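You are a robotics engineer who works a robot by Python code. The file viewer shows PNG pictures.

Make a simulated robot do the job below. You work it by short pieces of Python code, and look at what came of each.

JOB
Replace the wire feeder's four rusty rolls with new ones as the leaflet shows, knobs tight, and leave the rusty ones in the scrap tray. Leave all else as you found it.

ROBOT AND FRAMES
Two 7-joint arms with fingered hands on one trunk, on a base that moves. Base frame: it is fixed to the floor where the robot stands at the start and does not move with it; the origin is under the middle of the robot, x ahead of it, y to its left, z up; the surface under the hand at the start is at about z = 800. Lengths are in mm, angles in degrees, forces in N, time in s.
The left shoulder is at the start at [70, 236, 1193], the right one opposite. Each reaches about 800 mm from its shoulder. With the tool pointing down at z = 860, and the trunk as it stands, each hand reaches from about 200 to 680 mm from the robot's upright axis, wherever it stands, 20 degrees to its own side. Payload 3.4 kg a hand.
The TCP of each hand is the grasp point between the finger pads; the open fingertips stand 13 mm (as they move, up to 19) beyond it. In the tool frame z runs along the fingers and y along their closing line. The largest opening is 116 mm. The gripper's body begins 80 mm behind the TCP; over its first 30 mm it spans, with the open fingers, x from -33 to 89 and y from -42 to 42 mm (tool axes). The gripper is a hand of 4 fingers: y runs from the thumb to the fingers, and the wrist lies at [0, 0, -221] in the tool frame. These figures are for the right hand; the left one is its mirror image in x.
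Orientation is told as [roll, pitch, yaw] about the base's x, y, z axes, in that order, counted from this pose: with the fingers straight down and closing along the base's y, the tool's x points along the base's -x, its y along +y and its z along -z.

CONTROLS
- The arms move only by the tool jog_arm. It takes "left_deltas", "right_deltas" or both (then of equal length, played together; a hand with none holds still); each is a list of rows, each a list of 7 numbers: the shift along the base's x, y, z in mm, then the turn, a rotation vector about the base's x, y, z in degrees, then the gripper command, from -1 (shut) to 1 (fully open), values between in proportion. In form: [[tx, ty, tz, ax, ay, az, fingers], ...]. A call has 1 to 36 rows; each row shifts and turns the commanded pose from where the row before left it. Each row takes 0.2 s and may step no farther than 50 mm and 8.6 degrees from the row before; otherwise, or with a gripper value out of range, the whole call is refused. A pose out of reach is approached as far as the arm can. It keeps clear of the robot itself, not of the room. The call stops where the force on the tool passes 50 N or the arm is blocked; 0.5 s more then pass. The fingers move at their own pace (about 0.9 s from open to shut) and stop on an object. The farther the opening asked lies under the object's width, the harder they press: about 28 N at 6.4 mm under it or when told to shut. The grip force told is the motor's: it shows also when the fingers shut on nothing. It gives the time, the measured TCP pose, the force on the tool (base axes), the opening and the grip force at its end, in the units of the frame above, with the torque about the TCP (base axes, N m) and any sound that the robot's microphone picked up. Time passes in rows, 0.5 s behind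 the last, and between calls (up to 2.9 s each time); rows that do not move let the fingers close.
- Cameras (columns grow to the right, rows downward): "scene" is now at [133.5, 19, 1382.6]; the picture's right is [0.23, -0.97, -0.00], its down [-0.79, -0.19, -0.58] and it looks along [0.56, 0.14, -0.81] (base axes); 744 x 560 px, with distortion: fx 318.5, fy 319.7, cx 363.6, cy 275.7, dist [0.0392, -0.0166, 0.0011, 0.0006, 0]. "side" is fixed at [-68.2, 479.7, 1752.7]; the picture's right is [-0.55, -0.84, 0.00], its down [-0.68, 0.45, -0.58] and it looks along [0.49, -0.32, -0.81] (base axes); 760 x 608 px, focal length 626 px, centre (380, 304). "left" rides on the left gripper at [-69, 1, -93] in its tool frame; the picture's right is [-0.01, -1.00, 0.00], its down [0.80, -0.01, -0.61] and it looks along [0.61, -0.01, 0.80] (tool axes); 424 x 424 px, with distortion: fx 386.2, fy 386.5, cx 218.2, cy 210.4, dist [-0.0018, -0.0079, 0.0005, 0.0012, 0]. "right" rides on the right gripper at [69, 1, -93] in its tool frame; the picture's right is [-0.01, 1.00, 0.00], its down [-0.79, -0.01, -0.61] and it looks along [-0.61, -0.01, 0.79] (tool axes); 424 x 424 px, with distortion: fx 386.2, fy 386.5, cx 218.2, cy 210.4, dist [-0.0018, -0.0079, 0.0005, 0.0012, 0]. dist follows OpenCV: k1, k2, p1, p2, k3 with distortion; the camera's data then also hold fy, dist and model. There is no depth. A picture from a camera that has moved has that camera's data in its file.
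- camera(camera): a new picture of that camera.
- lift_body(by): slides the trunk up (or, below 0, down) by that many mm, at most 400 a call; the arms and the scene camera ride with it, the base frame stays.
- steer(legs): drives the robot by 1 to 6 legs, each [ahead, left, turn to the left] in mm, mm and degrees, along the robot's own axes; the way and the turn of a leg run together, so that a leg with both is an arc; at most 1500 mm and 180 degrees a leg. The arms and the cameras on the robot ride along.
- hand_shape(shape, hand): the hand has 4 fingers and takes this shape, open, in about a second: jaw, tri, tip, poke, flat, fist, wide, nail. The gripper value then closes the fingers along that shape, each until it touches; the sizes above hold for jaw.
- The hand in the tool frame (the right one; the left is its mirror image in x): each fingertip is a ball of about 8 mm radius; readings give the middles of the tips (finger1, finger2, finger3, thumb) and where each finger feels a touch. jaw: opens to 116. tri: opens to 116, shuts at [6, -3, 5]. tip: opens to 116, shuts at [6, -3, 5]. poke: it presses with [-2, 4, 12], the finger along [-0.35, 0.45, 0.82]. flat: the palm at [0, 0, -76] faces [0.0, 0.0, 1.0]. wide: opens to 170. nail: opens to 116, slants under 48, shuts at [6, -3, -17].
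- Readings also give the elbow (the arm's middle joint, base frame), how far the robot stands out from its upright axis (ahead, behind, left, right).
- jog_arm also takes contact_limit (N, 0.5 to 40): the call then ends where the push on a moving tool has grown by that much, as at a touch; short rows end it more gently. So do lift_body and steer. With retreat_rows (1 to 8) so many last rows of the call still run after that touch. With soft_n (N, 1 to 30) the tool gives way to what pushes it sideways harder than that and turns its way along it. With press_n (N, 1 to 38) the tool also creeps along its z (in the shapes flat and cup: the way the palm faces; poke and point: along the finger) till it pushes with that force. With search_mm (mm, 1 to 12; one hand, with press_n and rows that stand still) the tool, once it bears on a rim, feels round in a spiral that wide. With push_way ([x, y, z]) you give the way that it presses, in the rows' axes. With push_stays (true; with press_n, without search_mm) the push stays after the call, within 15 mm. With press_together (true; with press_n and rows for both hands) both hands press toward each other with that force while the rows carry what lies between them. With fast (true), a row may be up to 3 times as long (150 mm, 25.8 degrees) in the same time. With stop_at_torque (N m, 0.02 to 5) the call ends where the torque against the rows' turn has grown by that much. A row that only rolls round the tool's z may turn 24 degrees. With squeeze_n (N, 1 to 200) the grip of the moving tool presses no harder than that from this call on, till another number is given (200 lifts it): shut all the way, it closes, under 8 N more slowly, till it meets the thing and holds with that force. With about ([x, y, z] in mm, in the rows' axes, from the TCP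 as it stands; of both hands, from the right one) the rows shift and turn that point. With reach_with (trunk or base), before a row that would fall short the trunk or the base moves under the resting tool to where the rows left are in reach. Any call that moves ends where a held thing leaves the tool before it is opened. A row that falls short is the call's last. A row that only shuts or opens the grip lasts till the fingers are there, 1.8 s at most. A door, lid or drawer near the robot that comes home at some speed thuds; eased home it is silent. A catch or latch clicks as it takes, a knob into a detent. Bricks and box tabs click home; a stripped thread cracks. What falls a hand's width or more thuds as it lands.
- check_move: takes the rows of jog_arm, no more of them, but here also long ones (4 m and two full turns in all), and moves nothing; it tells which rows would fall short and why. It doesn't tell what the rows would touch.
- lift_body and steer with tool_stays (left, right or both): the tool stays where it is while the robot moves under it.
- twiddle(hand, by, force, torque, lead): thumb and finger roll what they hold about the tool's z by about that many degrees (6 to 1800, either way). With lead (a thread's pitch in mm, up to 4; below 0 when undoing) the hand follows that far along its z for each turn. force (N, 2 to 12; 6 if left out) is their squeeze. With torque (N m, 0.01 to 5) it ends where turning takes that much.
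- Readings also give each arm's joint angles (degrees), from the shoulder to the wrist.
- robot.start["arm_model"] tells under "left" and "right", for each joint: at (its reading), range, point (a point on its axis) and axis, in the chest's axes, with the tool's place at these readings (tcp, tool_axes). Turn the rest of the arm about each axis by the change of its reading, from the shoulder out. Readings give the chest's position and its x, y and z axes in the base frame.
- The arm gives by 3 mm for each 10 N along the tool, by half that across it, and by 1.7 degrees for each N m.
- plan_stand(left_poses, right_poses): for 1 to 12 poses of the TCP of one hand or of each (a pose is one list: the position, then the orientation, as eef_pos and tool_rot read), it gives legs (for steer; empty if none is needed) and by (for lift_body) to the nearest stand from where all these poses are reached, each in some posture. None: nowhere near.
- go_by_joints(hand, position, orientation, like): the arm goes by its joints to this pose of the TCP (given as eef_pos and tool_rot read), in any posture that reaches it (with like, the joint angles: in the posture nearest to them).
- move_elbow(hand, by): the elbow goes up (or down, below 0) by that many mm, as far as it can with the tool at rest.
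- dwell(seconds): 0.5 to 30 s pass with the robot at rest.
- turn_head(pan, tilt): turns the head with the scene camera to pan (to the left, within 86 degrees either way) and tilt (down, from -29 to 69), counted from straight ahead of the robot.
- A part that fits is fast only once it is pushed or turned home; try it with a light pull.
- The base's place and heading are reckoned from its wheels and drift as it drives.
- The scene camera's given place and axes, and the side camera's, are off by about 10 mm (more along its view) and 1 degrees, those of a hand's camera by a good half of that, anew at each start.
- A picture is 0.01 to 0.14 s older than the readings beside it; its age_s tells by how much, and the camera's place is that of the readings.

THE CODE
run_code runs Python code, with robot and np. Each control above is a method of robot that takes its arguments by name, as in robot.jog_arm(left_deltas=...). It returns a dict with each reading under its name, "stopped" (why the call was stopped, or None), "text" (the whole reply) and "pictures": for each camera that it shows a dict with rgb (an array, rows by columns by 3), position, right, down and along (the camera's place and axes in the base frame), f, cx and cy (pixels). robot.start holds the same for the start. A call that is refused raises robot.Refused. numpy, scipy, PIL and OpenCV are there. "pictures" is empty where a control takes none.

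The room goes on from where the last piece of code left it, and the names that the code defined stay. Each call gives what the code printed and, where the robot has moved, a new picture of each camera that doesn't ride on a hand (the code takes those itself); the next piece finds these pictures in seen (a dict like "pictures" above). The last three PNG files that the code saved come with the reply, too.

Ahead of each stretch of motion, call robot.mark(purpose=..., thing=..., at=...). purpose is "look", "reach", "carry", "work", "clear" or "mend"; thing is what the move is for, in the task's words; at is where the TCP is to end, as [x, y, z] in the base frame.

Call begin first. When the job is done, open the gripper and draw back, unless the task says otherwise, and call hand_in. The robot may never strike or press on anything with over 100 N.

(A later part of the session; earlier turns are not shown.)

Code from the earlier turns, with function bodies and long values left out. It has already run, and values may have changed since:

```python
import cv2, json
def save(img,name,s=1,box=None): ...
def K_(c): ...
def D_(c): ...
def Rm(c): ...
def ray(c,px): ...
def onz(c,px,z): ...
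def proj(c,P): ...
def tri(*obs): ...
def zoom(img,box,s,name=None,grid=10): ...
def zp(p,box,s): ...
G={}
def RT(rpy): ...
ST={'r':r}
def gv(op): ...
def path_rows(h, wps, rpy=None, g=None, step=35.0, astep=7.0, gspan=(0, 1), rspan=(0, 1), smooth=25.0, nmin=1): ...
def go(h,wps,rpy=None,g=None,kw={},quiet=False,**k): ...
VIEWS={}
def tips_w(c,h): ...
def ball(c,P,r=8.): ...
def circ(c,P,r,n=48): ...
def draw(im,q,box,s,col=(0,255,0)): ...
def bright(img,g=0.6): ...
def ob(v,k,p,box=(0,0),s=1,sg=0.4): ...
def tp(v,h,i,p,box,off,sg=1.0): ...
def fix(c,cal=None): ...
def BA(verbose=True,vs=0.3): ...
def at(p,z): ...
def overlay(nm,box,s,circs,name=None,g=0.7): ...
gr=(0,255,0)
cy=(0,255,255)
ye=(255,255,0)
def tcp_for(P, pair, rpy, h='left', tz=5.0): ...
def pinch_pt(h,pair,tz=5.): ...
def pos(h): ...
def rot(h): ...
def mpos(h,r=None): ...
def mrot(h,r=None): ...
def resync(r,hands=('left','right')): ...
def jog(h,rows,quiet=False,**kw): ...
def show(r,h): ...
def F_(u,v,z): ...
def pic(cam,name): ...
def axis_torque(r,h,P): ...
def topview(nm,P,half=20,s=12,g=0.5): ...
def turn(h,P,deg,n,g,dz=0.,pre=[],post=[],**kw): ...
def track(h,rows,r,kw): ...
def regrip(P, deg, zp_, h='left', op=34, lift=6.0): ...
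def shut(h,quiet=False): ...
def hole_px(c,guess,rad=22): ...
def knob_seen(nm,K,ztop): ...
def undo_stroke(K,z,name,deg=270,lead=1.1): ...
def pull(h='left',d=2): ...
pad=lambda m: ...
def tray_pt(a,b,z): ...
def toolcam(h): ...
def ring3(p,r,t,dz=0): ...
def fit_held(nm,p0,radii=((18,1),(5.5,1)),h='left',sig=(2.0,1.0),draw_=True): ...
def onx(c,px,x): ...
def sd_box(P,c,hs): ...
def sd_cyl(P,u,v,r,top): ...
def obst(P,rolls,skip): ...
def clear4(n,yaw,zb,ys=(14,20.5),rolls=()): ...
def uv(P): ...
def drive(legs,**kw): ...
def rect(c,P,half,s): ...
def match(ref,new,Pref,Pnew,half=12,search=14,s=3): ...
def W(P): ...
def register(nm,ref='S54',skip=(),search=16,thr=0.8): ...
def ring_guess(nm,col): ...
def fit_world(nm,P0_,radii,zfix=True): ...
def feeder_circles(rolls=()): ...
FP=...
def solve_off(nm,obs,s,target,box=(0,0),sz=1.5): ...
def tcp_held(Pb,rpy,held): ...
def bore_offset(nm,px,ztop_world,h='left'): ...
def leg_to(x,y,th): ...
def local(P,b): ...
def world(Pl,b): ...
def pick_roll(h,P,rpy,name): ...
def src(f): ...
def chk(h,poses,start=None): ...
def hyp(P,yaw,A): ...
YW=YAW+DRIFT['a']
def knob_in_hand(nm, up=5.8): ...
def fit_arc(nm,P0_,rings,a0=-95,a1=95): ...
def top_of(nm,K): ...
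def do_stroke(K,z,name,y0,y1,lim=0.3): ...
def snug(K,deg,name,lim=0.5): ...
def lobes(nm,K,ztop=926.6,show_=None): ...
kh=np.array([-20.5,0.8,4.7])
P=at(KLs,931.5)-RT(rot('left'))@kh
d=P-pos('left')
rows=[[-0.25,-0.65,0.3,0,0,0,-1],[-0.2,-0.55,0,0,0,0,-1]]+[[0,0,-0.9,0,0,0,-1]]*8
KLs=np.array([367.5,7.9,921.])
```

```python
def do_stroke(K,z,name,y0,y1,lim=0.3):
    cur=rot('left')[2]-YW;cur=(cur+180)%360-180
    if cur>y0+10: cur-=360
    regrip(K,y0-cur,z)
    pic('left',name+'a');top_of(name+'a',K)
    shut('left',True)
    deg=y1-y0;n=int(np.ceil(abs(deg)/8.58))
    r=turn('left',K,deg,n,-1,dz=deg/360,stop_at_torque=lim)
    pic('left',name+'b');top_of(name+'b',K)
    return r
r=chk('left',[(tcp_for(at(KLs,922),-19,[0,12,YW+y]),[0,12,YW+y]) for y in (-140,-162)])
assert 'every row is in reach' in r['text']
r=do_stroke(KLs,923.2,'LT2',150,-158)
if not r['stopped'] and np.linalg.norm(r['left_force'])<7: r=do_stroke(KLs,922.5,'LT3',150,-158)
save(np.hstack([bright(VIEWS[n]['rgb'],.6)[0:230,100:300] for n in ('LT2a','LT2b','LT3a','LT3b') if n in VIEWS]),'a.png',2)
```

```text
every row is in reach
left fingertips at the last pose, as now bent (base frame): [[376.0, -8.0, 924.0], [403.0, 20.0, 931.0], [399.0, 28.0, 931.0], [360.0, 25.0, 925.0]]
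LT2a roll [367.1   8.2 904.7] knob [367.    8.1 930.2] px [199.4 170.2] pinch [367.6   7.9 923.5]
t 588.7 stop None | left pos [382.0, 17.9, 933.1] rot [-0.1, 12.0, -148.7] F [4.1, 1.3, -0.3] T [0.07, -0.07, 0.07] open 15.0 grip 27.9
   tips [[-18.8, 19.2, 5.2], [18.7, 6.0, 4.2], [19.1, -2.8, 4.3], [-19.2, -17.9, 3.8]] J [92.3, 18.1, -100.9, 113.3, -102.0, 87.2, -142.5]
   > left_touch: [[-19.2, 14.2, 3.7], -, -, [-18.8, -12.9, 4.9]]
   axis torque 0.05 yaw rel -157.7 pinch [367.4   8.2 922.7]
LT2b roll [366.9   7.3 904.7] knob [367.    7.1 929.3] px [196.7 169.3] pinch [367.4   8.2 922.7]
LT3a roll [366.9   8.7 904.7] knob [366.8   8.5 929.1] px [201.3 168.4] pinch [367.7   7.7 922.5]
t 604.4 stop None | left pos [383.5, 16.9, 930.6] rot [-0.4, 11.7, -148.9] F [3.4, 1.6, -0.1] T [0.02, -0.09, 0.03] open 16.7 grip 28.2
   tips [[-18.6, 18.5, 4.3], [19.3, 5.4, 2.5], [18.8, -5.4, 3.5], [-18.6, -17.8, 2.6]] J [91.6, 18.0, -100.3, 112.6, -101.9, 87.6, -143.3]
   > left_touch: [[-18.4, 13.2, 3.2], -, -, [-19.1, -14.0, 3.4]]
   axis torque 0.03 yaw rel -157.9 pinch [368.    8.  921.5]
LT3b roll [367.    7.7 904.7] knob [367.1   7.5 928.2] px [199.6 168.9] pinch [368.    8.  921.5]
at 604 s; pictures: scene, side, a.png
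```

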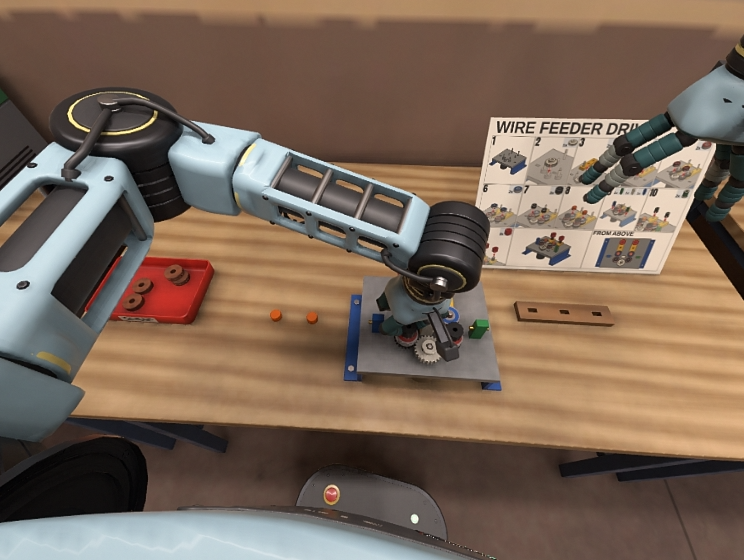

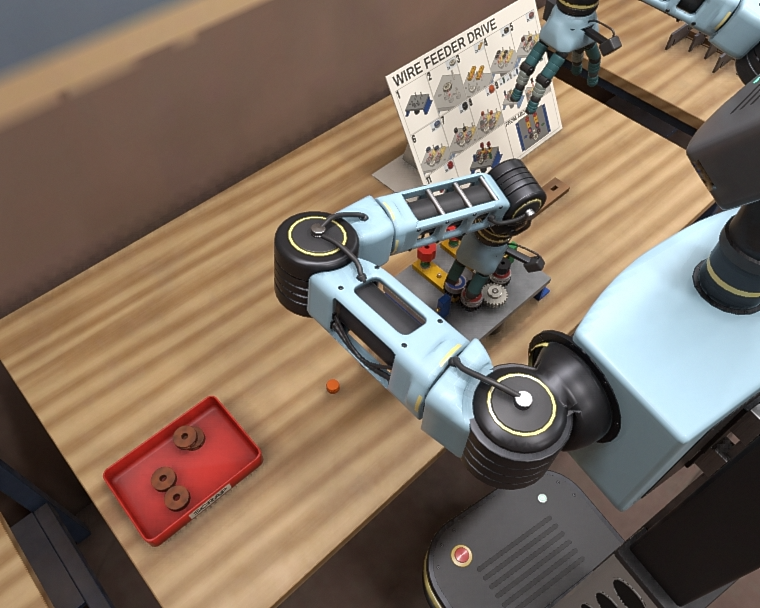

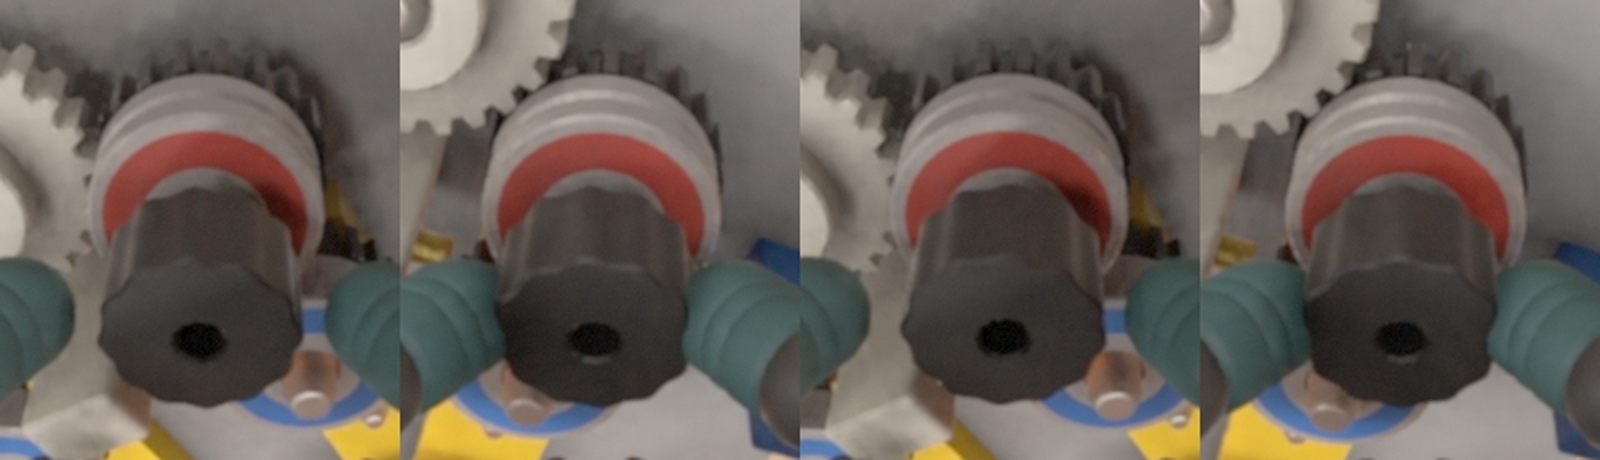

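```python
KLs=np.array([367.8,8.05,921.])
r=do_stroke(KLs,922.0,'LT4',150,-158,lim=0.24)
if not r['stopped'] and np.linalg.norm(r['left_force'])<7: r=do_stroke(KLs,921.5,'LT5',150,-158,lim=0.22)
save(np.hstack([bright(VIEWS[n]['rgb'],.6)[0:230,100:300] for n in ('LT4a','LT4b','LT5a','LT5b') if n in VIEWS]),'a.png',2)
```

```text
LT4a roll [367.4   8.6 904.7] knob [367.3   8.4 928.4] px [201.4 169.5] pinch [367.5   7.8 922.2]
t 620.3 stop None | left pos [382.8, 15.9, 931.0] rot [0.0, 11.7, -148.5] F [0.2, 0.0, -2.5] T [0.06, -0.09, 0.03] open 15.5 grip 28.2
   tips [[-18.8, 17.8, 4.4], [19.4, 2.3, 3.9], [19.2, -6.1, 3.7], [-18.9, -19.4, 3.3]] J [92.8, 18.2, -100.9, 113.1, -101.2, 86.6, -142.8]
   > left_touch: [[-17.7, 13.2, 4.5], -, -, [-18.7, -14.3, 4.0]]
   axis torque 0.03 yaw rel -157.9 pinch [367.8   7.  921.6]
LT4b roll [367.1   7.3 904.7] knob [367.3   6.9 927.3] px [199.9 167.8] pinch [367.8   7.  921.6]
LT5a roll [366.3   8.6 904.7] knob [366.2   8.4 927.1] px [199.1 164. ] pinch [367.6   8.  921.8]
t 636.1 stop stopped in row 33 (left hand): the torque grew by the amount asked; the commanded pose is now the measured one | left pos [374.2, 24.8, 930.3] rot [-0.3, 12.0, -112.0] F [-0.7, 1.8, 0.4] T [0.03, -0.01, 0.15] open 15.8 grip 27.4
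   tips [[-19.3, 18.6, 3.9], [19.1, 4.7, 3.4], [18.6, -4.3, 3.9], [-20.3, -16.9, 3.0]] J [91.3, 15.9, -99.7, 108.4, -95.8, 92.0, -109.4]
   > left_touch: [[-18.7, 13.9, 4.7], -, -, [-19.9, -13.0, 2.4]]
   > stopped in row 33 (left hand): the torque grew by the amount asked; the commanded pose is now the measured one
   axis torque 0.17 yaw rel -121.3 pinch [367.7   8.2 921.5]
LT5b roll [367.7   6.7 904.7] knob [367.9   6.6 926.3] px [196.5 163.2] pinch [367.7   8.2 921.5]
at 636 s; pictures: scene, side, a.png
```

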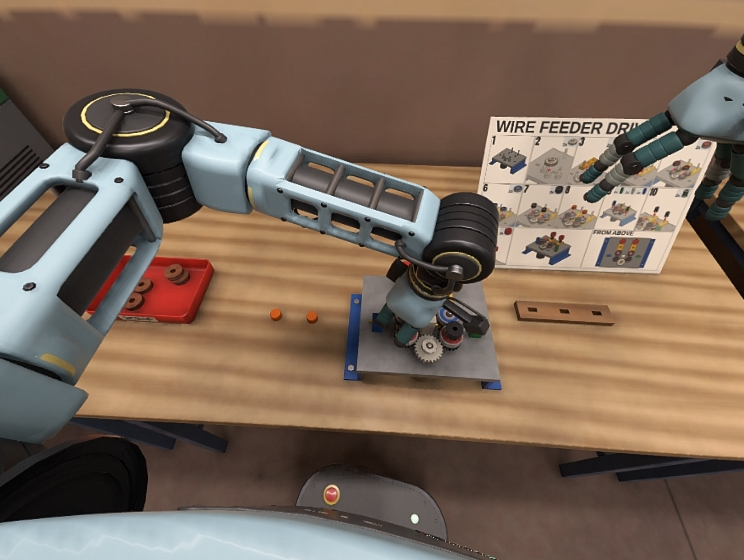

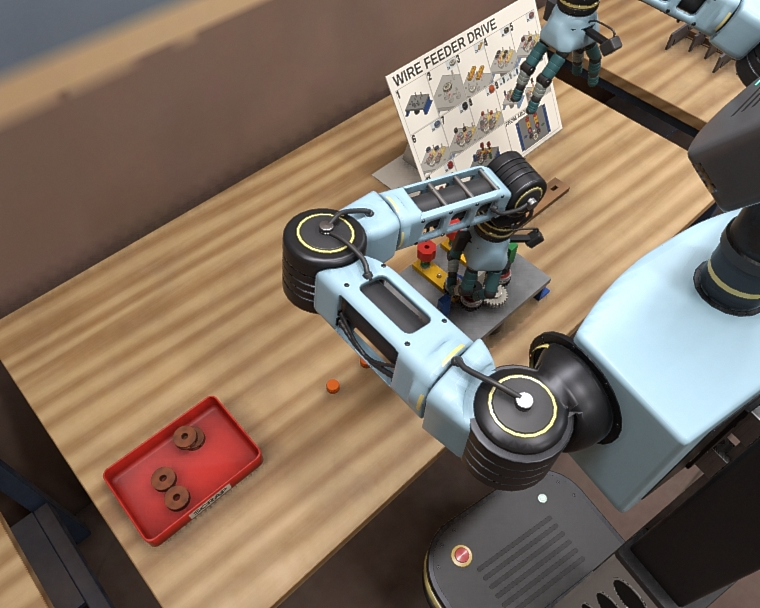

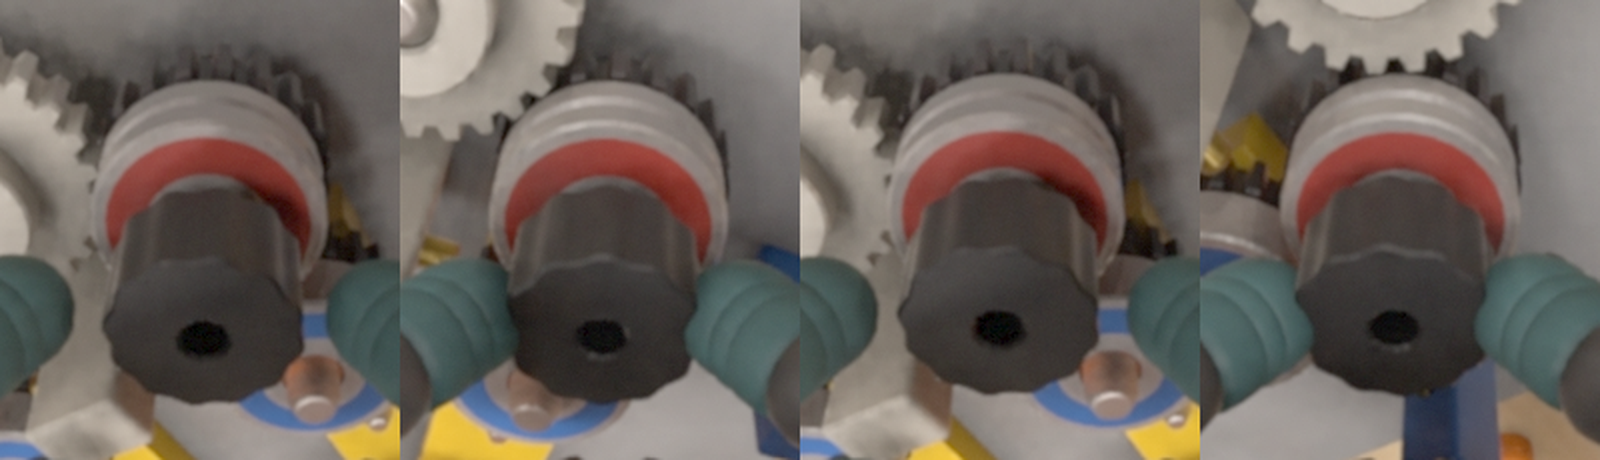

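```python
r=snug(KLs,20,'LT6',lim=0.34)
save(np.vstack([lobes('LT5b',KLs),lobes('LT6',KLs)]),'b.png')
```

```text
t 637.3 stop stopped in row 4 (left hand): the torque grew by the amount asked; the commanded pose is now the measured one | left pos [376.3, 24.5, 931.7] rot [-0.2, 12.0, -118.1] F [-1.9, 1.1, -0.9] T [0.0, 0.0, 0.41] open 15.9 grip 27.9
   tips [[-19.3, 18.6, 3.9], [19.1, 4.7, 3.4], [18.6, -4.3, 3.9], [-20.1, -18.8, 2.8]] J [91.6, 16.0, -100.0, 109.0, -96.6, 91.4, -114.8]
   > left_touch: [[-19.5, 14.3, 4.1], -, -, [-19.6, -13.0, 4.4]]
   > stopped in row 4 (left hand): the torque grew by the amount asked; the commanded pose is now the measured one
   axis torque 0.45 yaw rel -127.4 pinch [367.9   8.6 922.9]
at 637 s; pictures: scene, side, b.png
```

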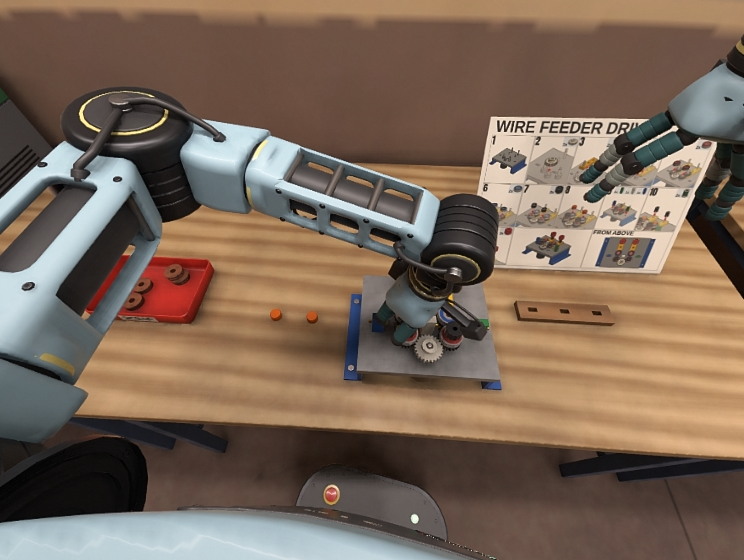

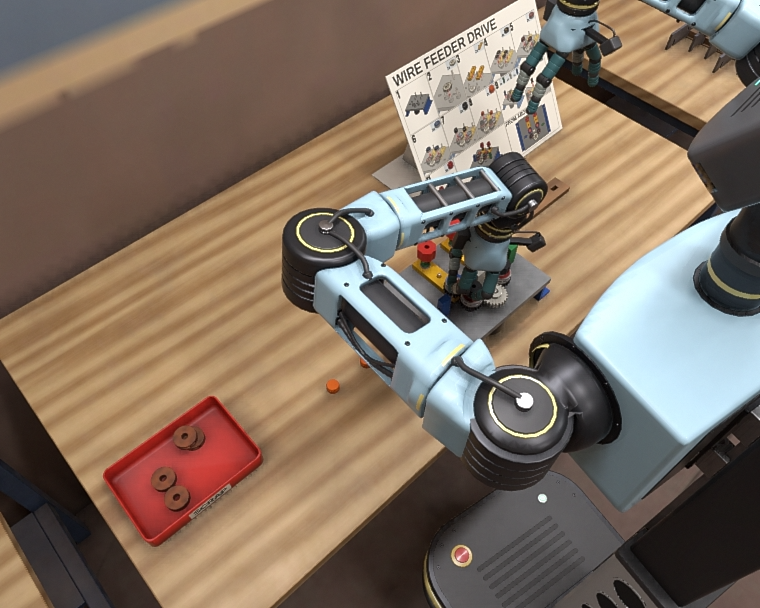

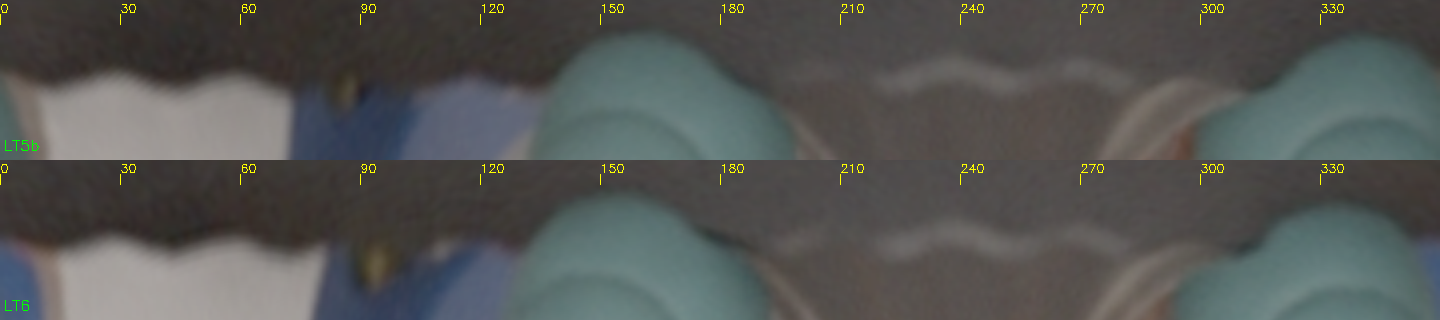

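```python
robot.mark(purpose='clear',thing='left black knob',at=(pos('left')+[0,0,25]).tolist())
r=jog('left',[[0,0,0,0,0,0,gv(34)]],quiet=True)
pic('left','LT7')
CRp=W([408.5,199.5,809]);CLp=W([396.5,273.5,809])
rpy=[0,0,YW];Ph=tcp_for(at(CRp,838),19,rpy)
robot.mark(purpose='reach',thing='right orange cap',at=tcp_for(CRp,19,rpy).tolist())
p=pos('left')
r=go('left',[at(p,982),(Ph[0]-8,Ph[1]-35,960),at(Ph,895),Ph],rpy,gv(31),step=28,astep=7.3,smooth=35,rspan=(0.08,0.95))
pic('left','L105')
overlay('L105',(0,0,424,424),2,[(at(CRp,815),11,gr),(at(CRp,801),11,ye)],'a.png')
nms=['L5','L6','L7','L8','L9','L10','L11','L12']
ims=[]
for nm in nms:
    c=VIEWS[nm];im=bright(c['rgb'],.7).copy()
    cv2.putText(im,nm+' '+str(np.round(c['left_pos'],1))+str(np.round(c['left_rot'])),(3,415),0,0.42,(255,255,0),1)
    ims.append(im)
save(np.vstack([np.hstack(ims[i*4:i*4+4]) for i in range(2)]),'b.png')
save(np.vstack([lobes('LT6',KLs),lobes('LT7',KLs)]),'c.png')
```

```text
t 645.2 stop None | left pos [425.0, 199.3, 841.6] rot [0.2, 0.2, 9.1] F [0.1, -0.3, -0.4] T [0.0, -0.01, 0.02] open 33.0 grip 0.0
   tips [[-18.6, 23.9, 5.1], [18.9, 23.8, 4.9], [18.9, -24.6, 4.1], [-18.7, -23.4, 4.2]] J [77.8, 52.2, -100.1, 109.3, -104.0, 74.3, -21.4]
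   err [-0.4  0.3 -1.4] est [425.3 199.1 842.6]
at 645 s; pictures: scene, side, a.png, b.png, c.png
```

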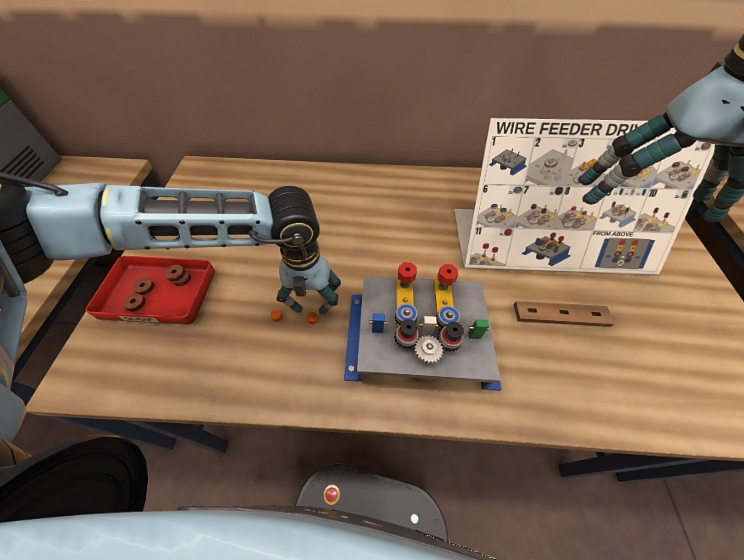

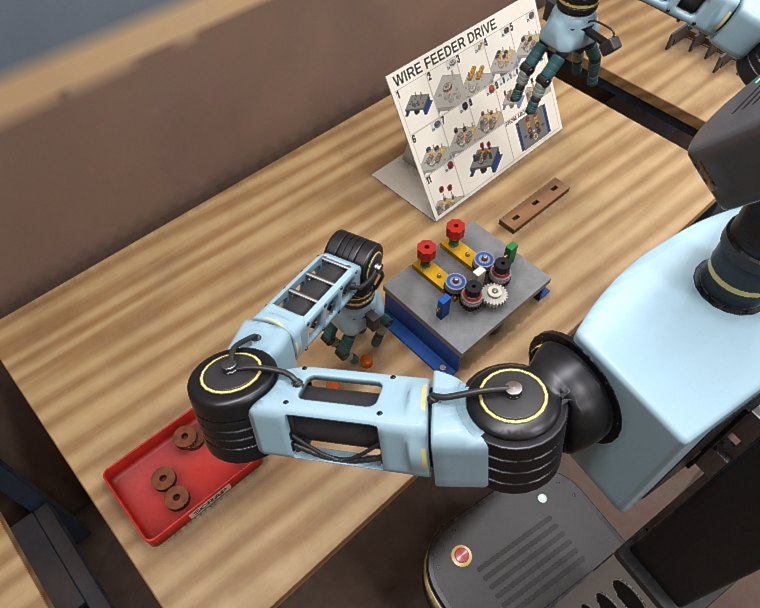

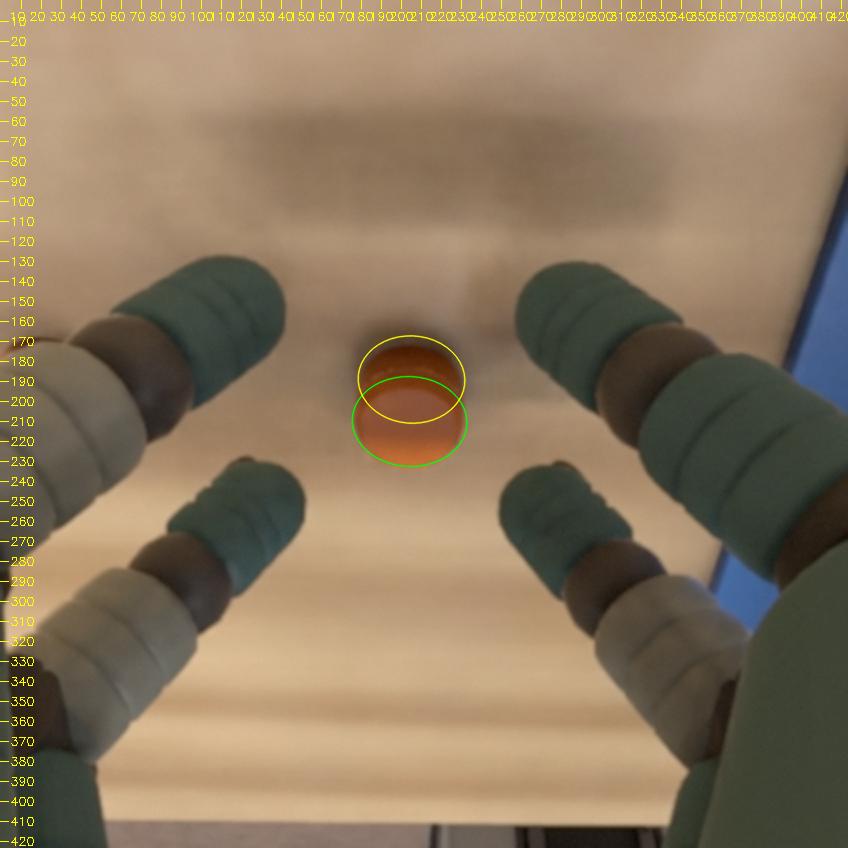

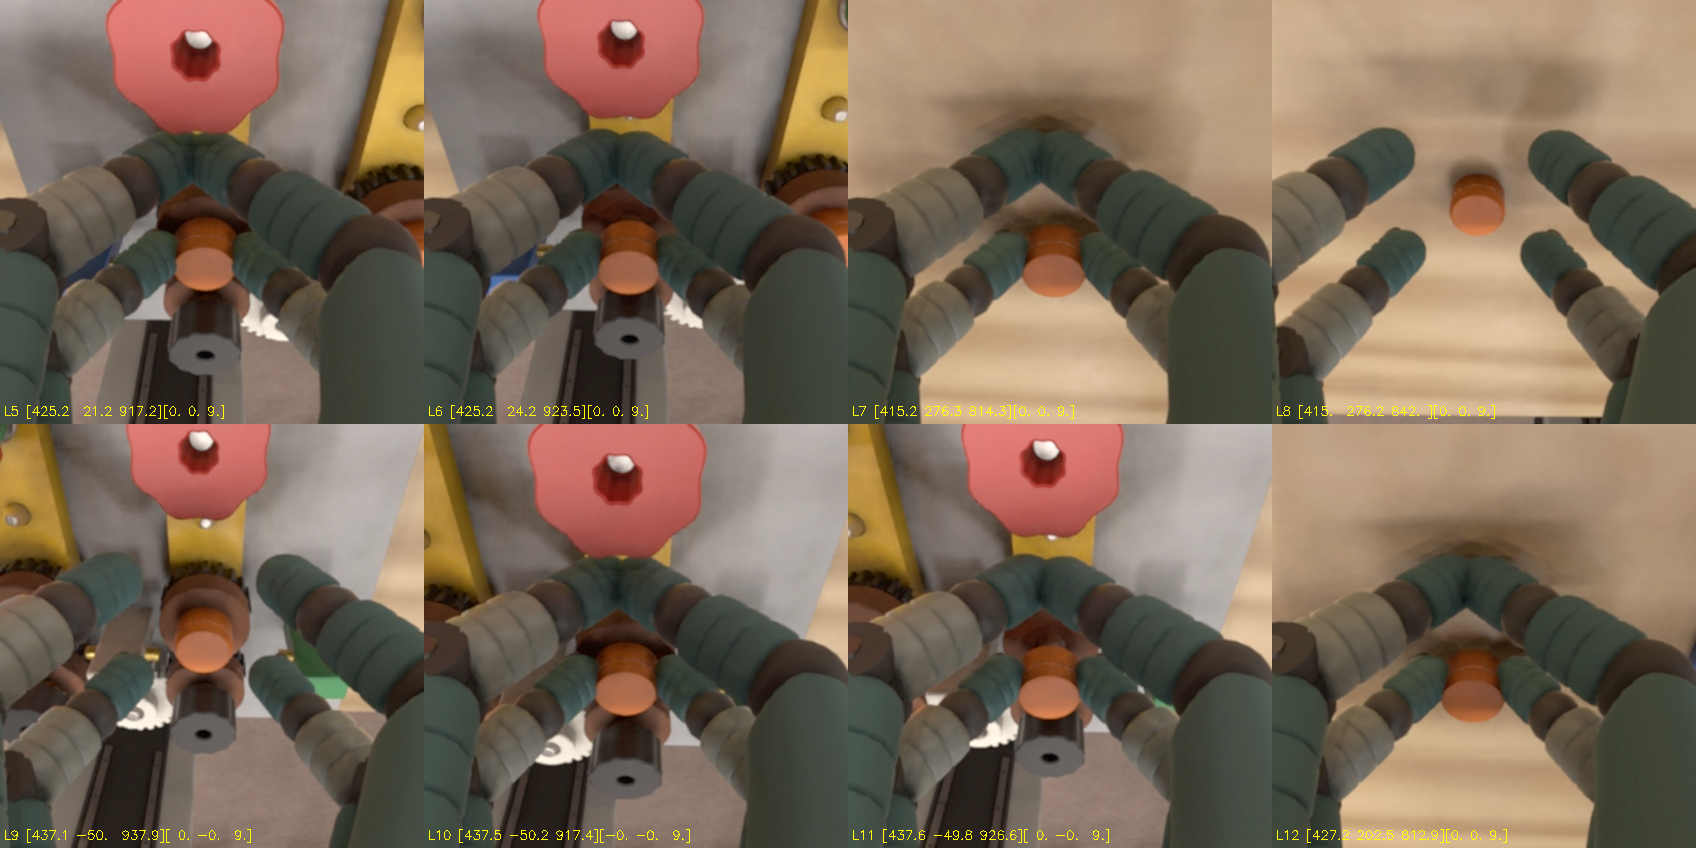

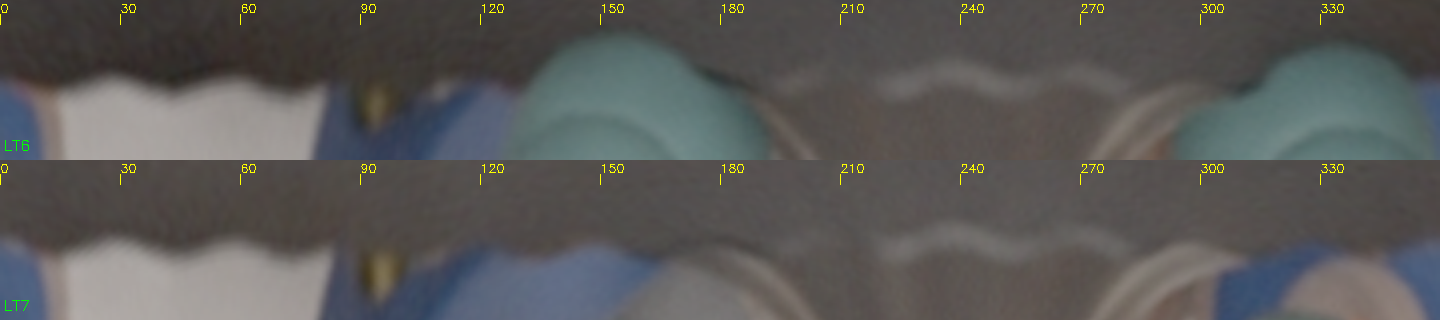

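```python
def cap_px(nm,box=(160,150,250,310)):
    im=VIEWS[nm]['rgb'].astype(np.float32);im=cv2.GaussianBlur(im,(0,0),.7)
    s=6;x0,y0,x1,y1=box
    b=cv2.resize(im[y0:y1,x0:x1],None,fx=s,fy=s,interpolation=cv2.INTER_CUBIC)
    m=((b[...,0]-b[...,1])/(b[...,0]+b[...,1]+6)>0.2)&(b[...,0]>45)
    m=cv2.morphologyEx(m.astype(np.uint8),cv2.MORPH_OPEN,np.ones((7,7),np.uint8))
    n,lab,st,cen=cv2.connectedComponentsWithStats(m);k=1+np.argmax(st[1:,4]);x,y,w,h_,a=st[k]
    return np.round([x0+x/s,x0+(x+w)/s,y0+y/s,y0+(y+h_)/s],1)
Cp=at(CRp+[0.0,0,0],809.8)
r=go('left',[tcp_for(at(Cp,820),19,rpy),tcp_for(Cp,19,rpy)],rpy,step=10,smooth=6)
pic('left','L106')
for n in ('L7','L12','L106'): print(n,cap_px(n),VIEWS[n]['left_pos'])
e=cap_px('L106');assert abs((e[0]+e[1])/2-203)<6 and abs(e[3]-294)<7
r=shut('left')
pic('left','L107');print(cap_px('L107'))
save(np.hstack([bright(VIEWS[n]['rgb'],.6)[190:330,130:280] for n in ('L106','L107','L12','L10')]),'a.png',3)
```

```text
t 646.4 stop None | left pos [424.4, 198.0, 813.7] rot [0.2, 0.2, 9.1] F [0.2, 1.3, -1.0] T [0.0, 0.0, -0.04] open 33.0 grip 0.0
   tips [[-18.6, 23.9, 5.1], [18.9, 23.8, 4.9], [18.9, -24.6, 4.1], [-18.7, -23.4, 4.2]] J [75.0, 50.9, -100.5, 106.8, -106.2, 72.0, -21.7]
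   > left_touch: [[-21.9, 25.9, 13.6], -, -, -]
   err [-1.  -1.  -1.1] est [425.2 198.7 814.5]
L7 [174.5 237.3 223.5 297.5] [415.2 276.3 814.3]
L12 [169.3 232.7 225.8 299. ] [427.2 202.5 812.9]
L106 [168.5 233.2 225.2 292.2] [425.2 198.7 814.5]
t 651.7 stop None | left pos [424.2, 198.1, 813.6] rot [0.2, 0.2, 9.1] F [-0.3, 0.3, 1.2] T [0.0, -0.03, -0.02] open 6.3 grip 27.9
   tips [[-19.1, 4.0, 4.6], [19.2, 14.4, 4.3], [19.3, -15.9, 3.8], [-18.0, -5.0, 3.7]] J [75.0, 50.9, -100.6, 106.9, -106.2, 72.0, -21.7]
   > left_mean force: [-0.07, 0.08, 0.19]
   > left_touch: [-, [20.5, 10.4, 4.0], [19.3, -9.3, 3.1], -]
   > right_mean force: [0.0, 0.1, 0.15]
[171.7 232.  226.3 295.3]
at 652 s; pictures: scene, side, a.png
```

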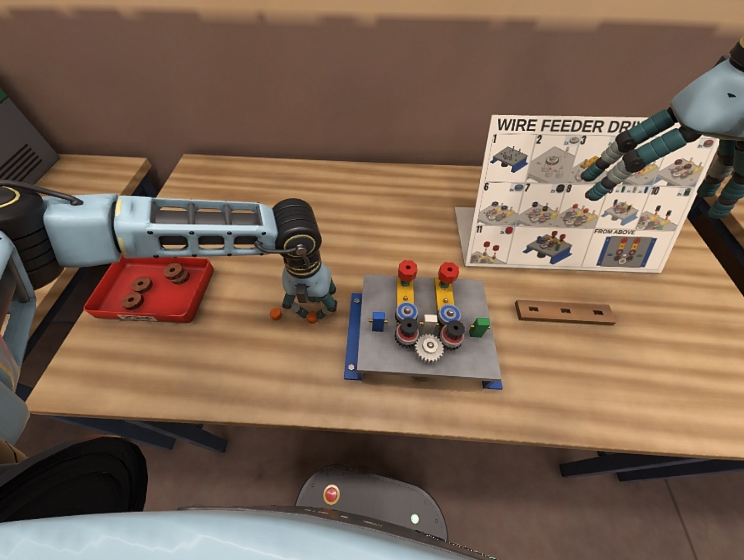

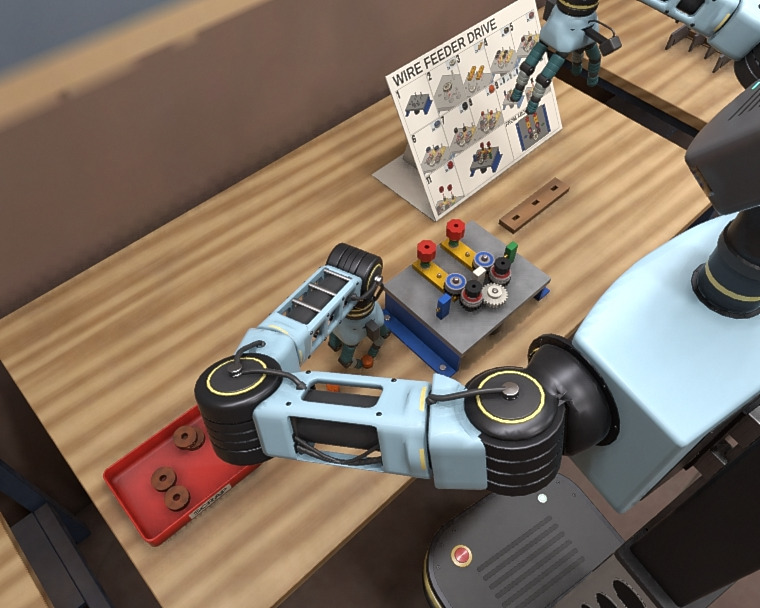

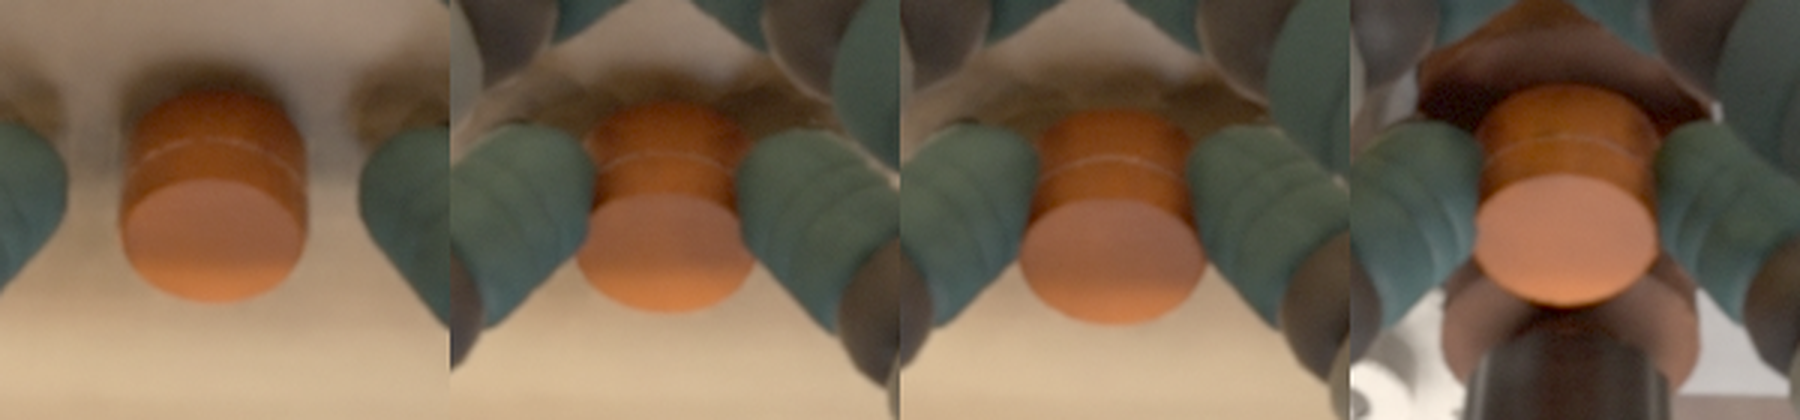

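```python
tc=toolcam('left')
for n,px in (('L106',(200.8,269.7)),('L107',(201.5,273.8)),('L10',(201.8,269.7))): print(n,onz(tc,px,-1.3))
ch=onz(tc,(201.5,273.8),-1.5);ch[2]=12.6
PR=W(FP['pRt'])+[-0.6,0.2,0];PL=W(FP['pLt'])+[-0.4,0,0]
rpy=[0,0,YW];Pt=tcp_held(at(PR,937),rpy,ch)
robot.mark(purpose='carry',thing='right orange cap to its pin',at=at(Pt,917.5).tolist())
p=pos('left')
r=go('left',[at(p,900),(p[0]+2,p[1]-40,985),(Pt[0]-2,Pt[1]+40,985),Pt],rpy,step=28,smooth=40)
pic('left','L108')
overlay('L108',(80,0,340,340),4,[(W(FP['pRt']),3.3,gr),(W(at(G['orR'],904.7)),15.8,ye),(W(at(G['orR'],904.7)),10,ye),(W(G['redR']),4,gr),(W(G['pinR']),3,cy),(W(at(G['bkR'],926.6)),3.5,gr)],'a.png')
```

```text
L106 [20.4  0.2 -1.3]
L107 [22.3 -0.  -1.3]
L10 [20.3 -0.1 -1.3]
t 656.3 stop None | left pos [440.2, -53.9, 949.9] rot [0.1, 0.1, 9.1] F [0.2, 0.3, 0.7] T [0.01, 0.0, 0.02] open 0.0 grip 27.9
   tips [[-18.8, 6.3, 4.7], [18.9, 4.0, 2.9], [18.4, -4.8, 4.3], [-19.3, -3.0, 3.9]] J [87.6, 6.5, -91.3, 84.2, -92.3, 88.2, -3.3]
   > heard: thud, thud, thud, thud
   err [ 1.8 -1.   0.3] est [438.8 -53.2 949.7]
at 656 s; pictures: scene, side, a.png
```

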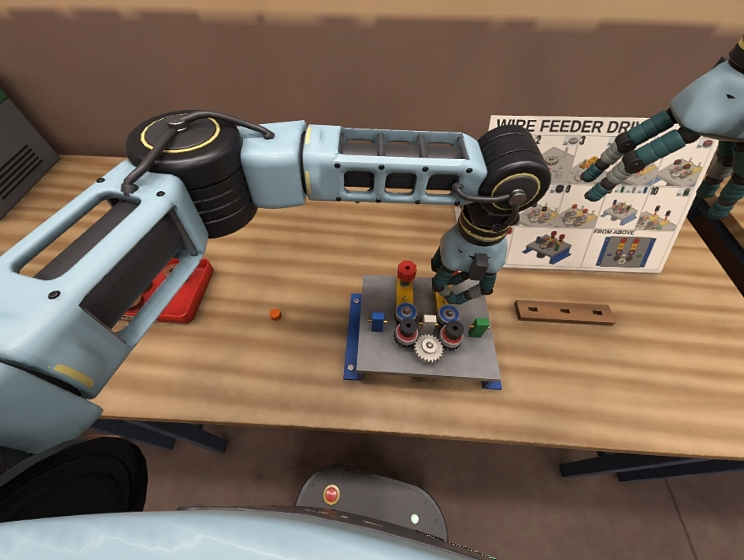

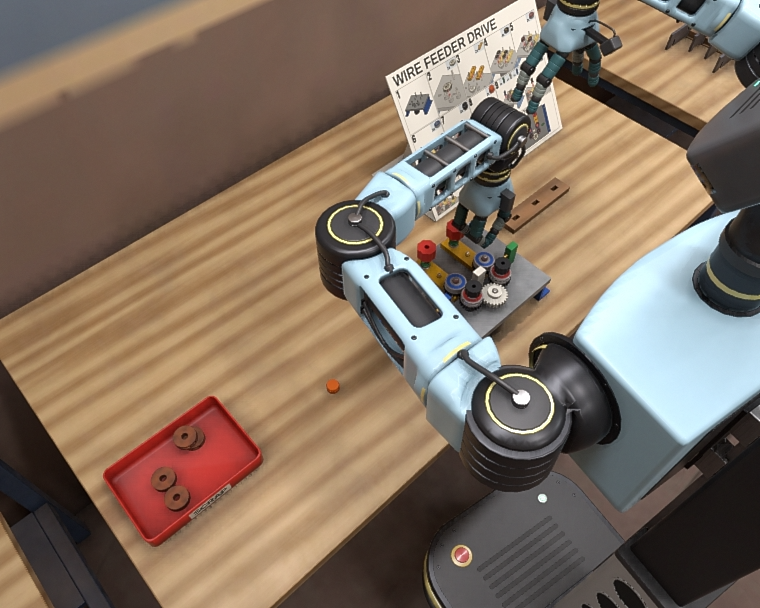

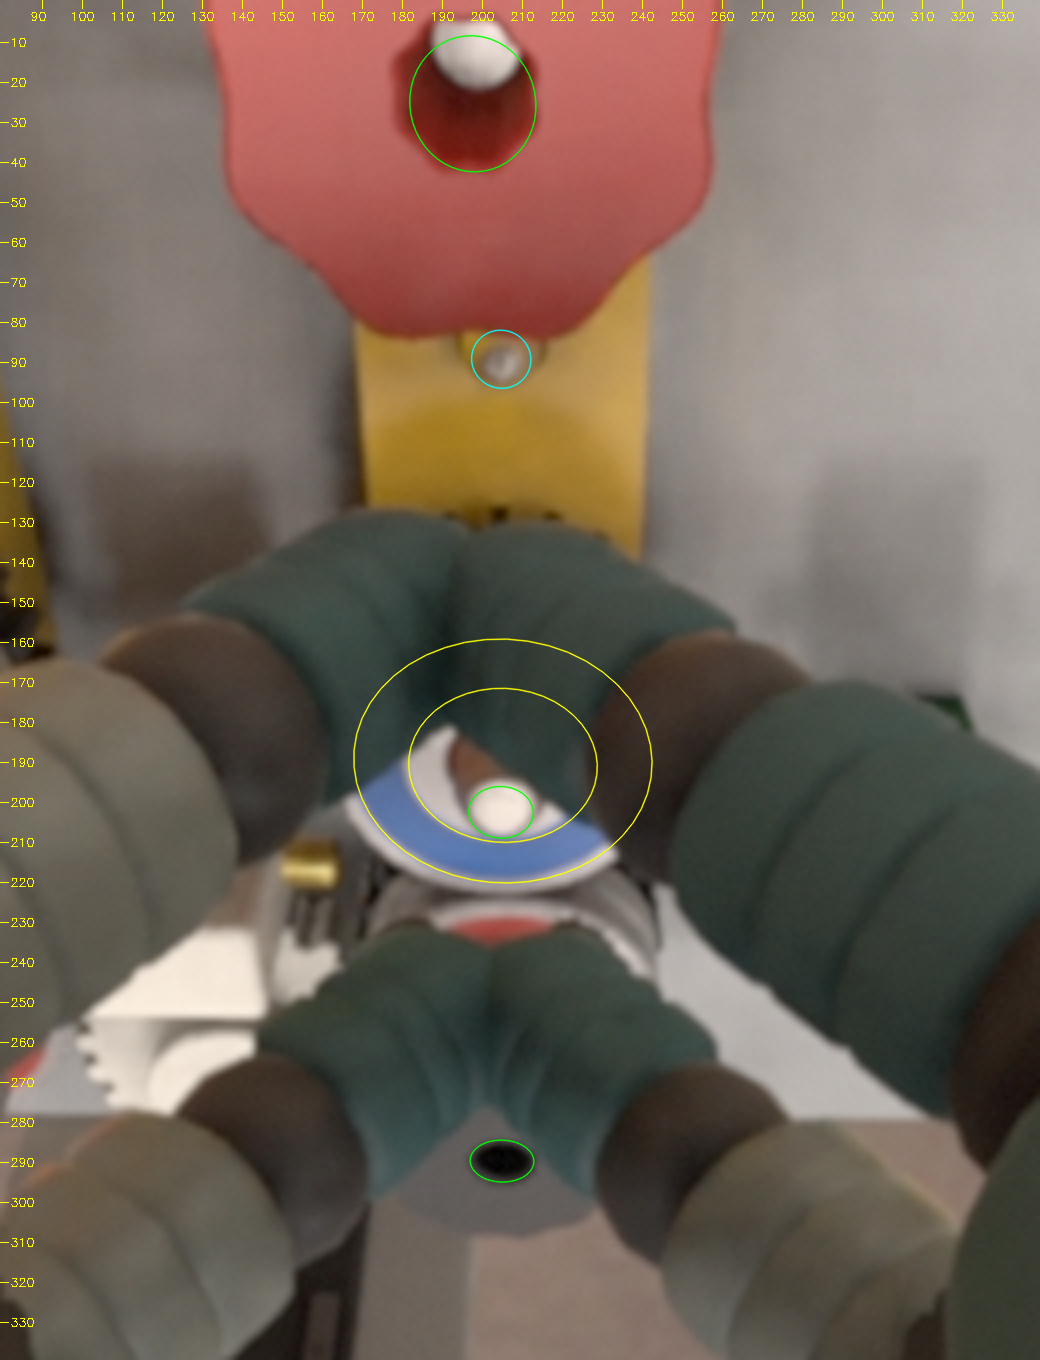

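```python
print(ST['r']['text'])
c=pic('scene','S109');d=pic('side','D109');rr=pic('right','R109')
def find_orange(nm):
    im=VIEWS[nm]['rgb'].astype(np.float32);Rr,Gg,Bb=im[...,0],im[...,1],im[...,2]
    m=((Rr>1.55*Gg)&(Gg>1.5*Bb)&(Rr>60)&(Rr<3.2*Gg)).astype(np.uint8)
    n,lab,st,cen=cv2.connectedComponentsWithStats(m)
    return [(cen[k].round(1).tolist(),int(st[k,4]),im[lab==k].mean(0).round().tolist()) for k in range(1,n) if st[k,4]>=3]
for n in ('S109','D109','R109','L108'): print(n,find_orange(n))
save(bright(c['rgb'],.8),'a.png',2);save(bright(d['rgb'],.8),'b.png',2)
save(np.hstack([bright(VIEWS[n]['rgb'],.8) for n in ('L108','R109')]),'c.png',2)
```

```text
clock: 656.3
left_eef_pos: [440.2, -53.9, 949.9]
left_tool_rot: [0.1, 0.1, 9.1]
left_force: [0.2, 0.3, 0.7]
left_torque: [0.01, 0.0, 0.02]
left_opening: 0.0
left_gripper_force: 27.9
left_shape: tip
left_fingertips: [[-18.8, 6.3, 4.7], [18.9, 4.0, 2.9], [18.4, -4.8, 4.3], [-19.3, -3.0, 3.9]]
left_joint angles: [87.6, 6.5, -91.3, 84.2, -92.3, 88.2, -3.3]
left_elbow: [344.0, 239.5, 1182.1]
right_eef_pos: [514.7, -242.9, 1120.1]
right_tool_rot: [0.2, 0.2, 0.1]
right_force: [0.3, -0.3, -1.2]
right_torque: [0.0, -0.03, 0.01]
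right_opening: 116.0
right_gripper_force: 0.1
right_shape: jaw
right_fingertips: [[18.9, 65.7, 4.6], [-18.6, 65.7, 4.6], [-18.4, -66.0, 5.4], [19.6, -66.5, 4.9]]
right_joint angles: [101.5, 45.0, -79.9, 84.6, -83.3, 108.7, 131.4]
right_elbow: [278.6, -411.9, 1241.9]
left joints allow a turn about the tool's z of: [160.0, -170.0]
trunk travel left (down, up): [-700.0, 240.0]
robot x, y, heading: [-1.6, 1.2, 0.2]
stands out: [566.0, 263.0, 300.0, 480.0]
chest position: [2.0, -2.6, 1195.7]
chest axes: [[1.0, 0.0025, -0.0032], [-0.0025, 1.0, 0.0011], [0.0032, -0.0011, 1.0]]
head pan, tilt: [13.4, 54.4]
heard: thud, thud, thud, thud
S109 [([120.0, 156.0], 3, [66.0, 42.0, 27.0]), ([586.8, 165.0], 6, [166.0, 100.0, 52.0]), ([574.1, 206.0], 7, [119.0, 61.0, 38.0]), ([584.4, 210.6], 11, [122.0, 66.0, 40.0]), ([732.6, 217.8], 13, [71.0, 44.0, 22.0]), ([621.7, 242.4], 7, [140.0, 77.0, 40.0]), ([635.5, 243.0], 4, [134.0, 72.0, 36.0]), ([398.4, 266.5], 8, [140.0, 52.0, 31.0]), ([207.0, 283.9], 59, [86.0, 35.0, 20.0]), ([415.7, 270.7], 3, [139.0, 62.0, 40.0]), ([400.4, 279.0], 14, [94.0, 45.0, 19.0]), ([411.0, 279.0], 17, [91.0, 37.0, 18.0]), ([434.8, 293.8], 4, [66.0, 37.0, 3.0]), ([138.8, 302.0], 5, [69.0, 27.0, 16.0]), ([443.2, 301.2], 4, [81.0, 50.0, 4.0]), ([516.3, 304.3], 9, [67.0, 39.0, 19.0]), ([436.0, 305.0], 5, [66.0, 40.0, 2.0]), ([196.1, 311.4], 13, [71.0, 29.0, 17.0]), ([528.5, 307.8], 4, [83.0, 49.0, 24.0]), ([275.1, 314.0], 130, [154.0, 73.0, 30.0]), ([565.0, 309.0], 7, [66.0, 38.0, 18.0]), ([564.0, 312.0], 3, [78.0, 48.0, 26.0]), ([175.1, 321.3], 59, [90.0, 35.0, 20.0]), ([566.2, 320.9], 236, [71.0, 43.0, 21.0]), ([314.0, 428.0], 5, [66.0, 42.0, 23.0]), ([329.0, 498.9], 18, [155.0, 82.0, 47.0])]
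D109 [([491.4, 87.8], 8, [168.0, 83.0, 54.0]), ([534.7, 115.7], 3, [144.0, 82.0, 45.0]), ([561.5, 194.5], 12, [71.0, 44.0, 22.0]), ([533.4, 203.4], 5, [73.0, 46.0, 24.0]), ([518.0, 217.0], 3, [76.0, 47.0, 25.0]), ([513.0, 218.7], 3, [78.0, 49.0, 27.0]), ([447.8, 234.8], 16, [106.0, 52.0, 27.0]), ([517.0, 229.0], 3, [66.0, 42.0, 22.0]), ([460.5, 234.8], 6, [80.0, 29.0, 18.0]), ([451.2, 252.5], 17, [68.0, 42.0, 0.0]), ([419.7, 258.8], 12, [102.0, 48.0, 27.0]), ([429.2, 260.8], 4, [92.0, 40.0, 22.0]), ([332.5, 385.9], 168, [167.0, 82.0, 34.0]), ([186.8, 434.5], 4, [74.0, 36.0, 20.0]), ([196.2, 437.2], 4, [68.0, 34.0, 22.0]), ([189.6, 445.4], 5, [78.0, 34.0, 20.0]), ([183.0, 447.0], 7, [81.0, 35.0, 19.0]), ([258.0, 464.6], 13, [97.0, 35.0, 22.0]), ([241.2, 478.3], 42, [97.0, 36.0, 23.0]), ([174.8, 479.5], 4, [67.0, 27.0, 17.0]), ([169.5, 486.7], 6, [70.0, 34.0, 19.0]), ([188.3, 520.1], 7, [95.0, 34.0, 22.0]), ([168.7, 535.8], 54, [90.0, 34.0, 21.0])]
R109 [([200.5, 181.5], 4, [113.0, 65.0, 39.0]), ([79.5, 203.7], 12, [131.0, 71.0, 36.0]), ([58.4, 207.6], 12, [128.0, 68.0, 37.0]), ([164.3, 245.0], 23, [117.0, 59.0, 37.0]), ([186.2, 250.4], 14, [126.0, 61.0, 39.0]), ([148.1, 289.4], 97, [146.0, 67.0, 39.0]), ([170.4, 323.5], 8, [154.0, 91.0, 54.0]), ([192.4, 330.0], 14, [148.0, 86.0, 45.0])]
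L108 [([8.6, 35.6], 276, [124.0, 55.0, 25.0]), ([206.3, 80.1], 232, [114.0, 56.0, 26.0]), ([23.8, 77.0], 31, [93.0, 59.0, 10.0]), ([29.8, 114.5], 13, [90.0, 58.0, 15.0]), ([36.3, 116.0], 3, [89.0, 57.0, 15.0]), ([44.2, 119.8], 4, [77.0, 50.0, 10.0]), ([57.2, 123.2], 18, [68.0, 43.0, 8.0]), ([171.0, 122.0], 3, [64.0, 41.0, 8.0]), ([13.2, 125.0], 4, [77.0, 50.0, 16.0]), ([22.7, 125.8], 11, [69.0, 44.0, 15.0]), ([198.5, 126.9], 23, [71.0, 44.0, 5.0]), ([15.3, 130.3], 3, [61.0, 39.0, 15.0]), ([197.7, 190.1], 9, [76.0, 44.0, 29.0]), ([4.0, 225.0], 3, [65.0, 41.0, 27.0])]
at 657 s; pictures: a.png, b.png, c.png
```

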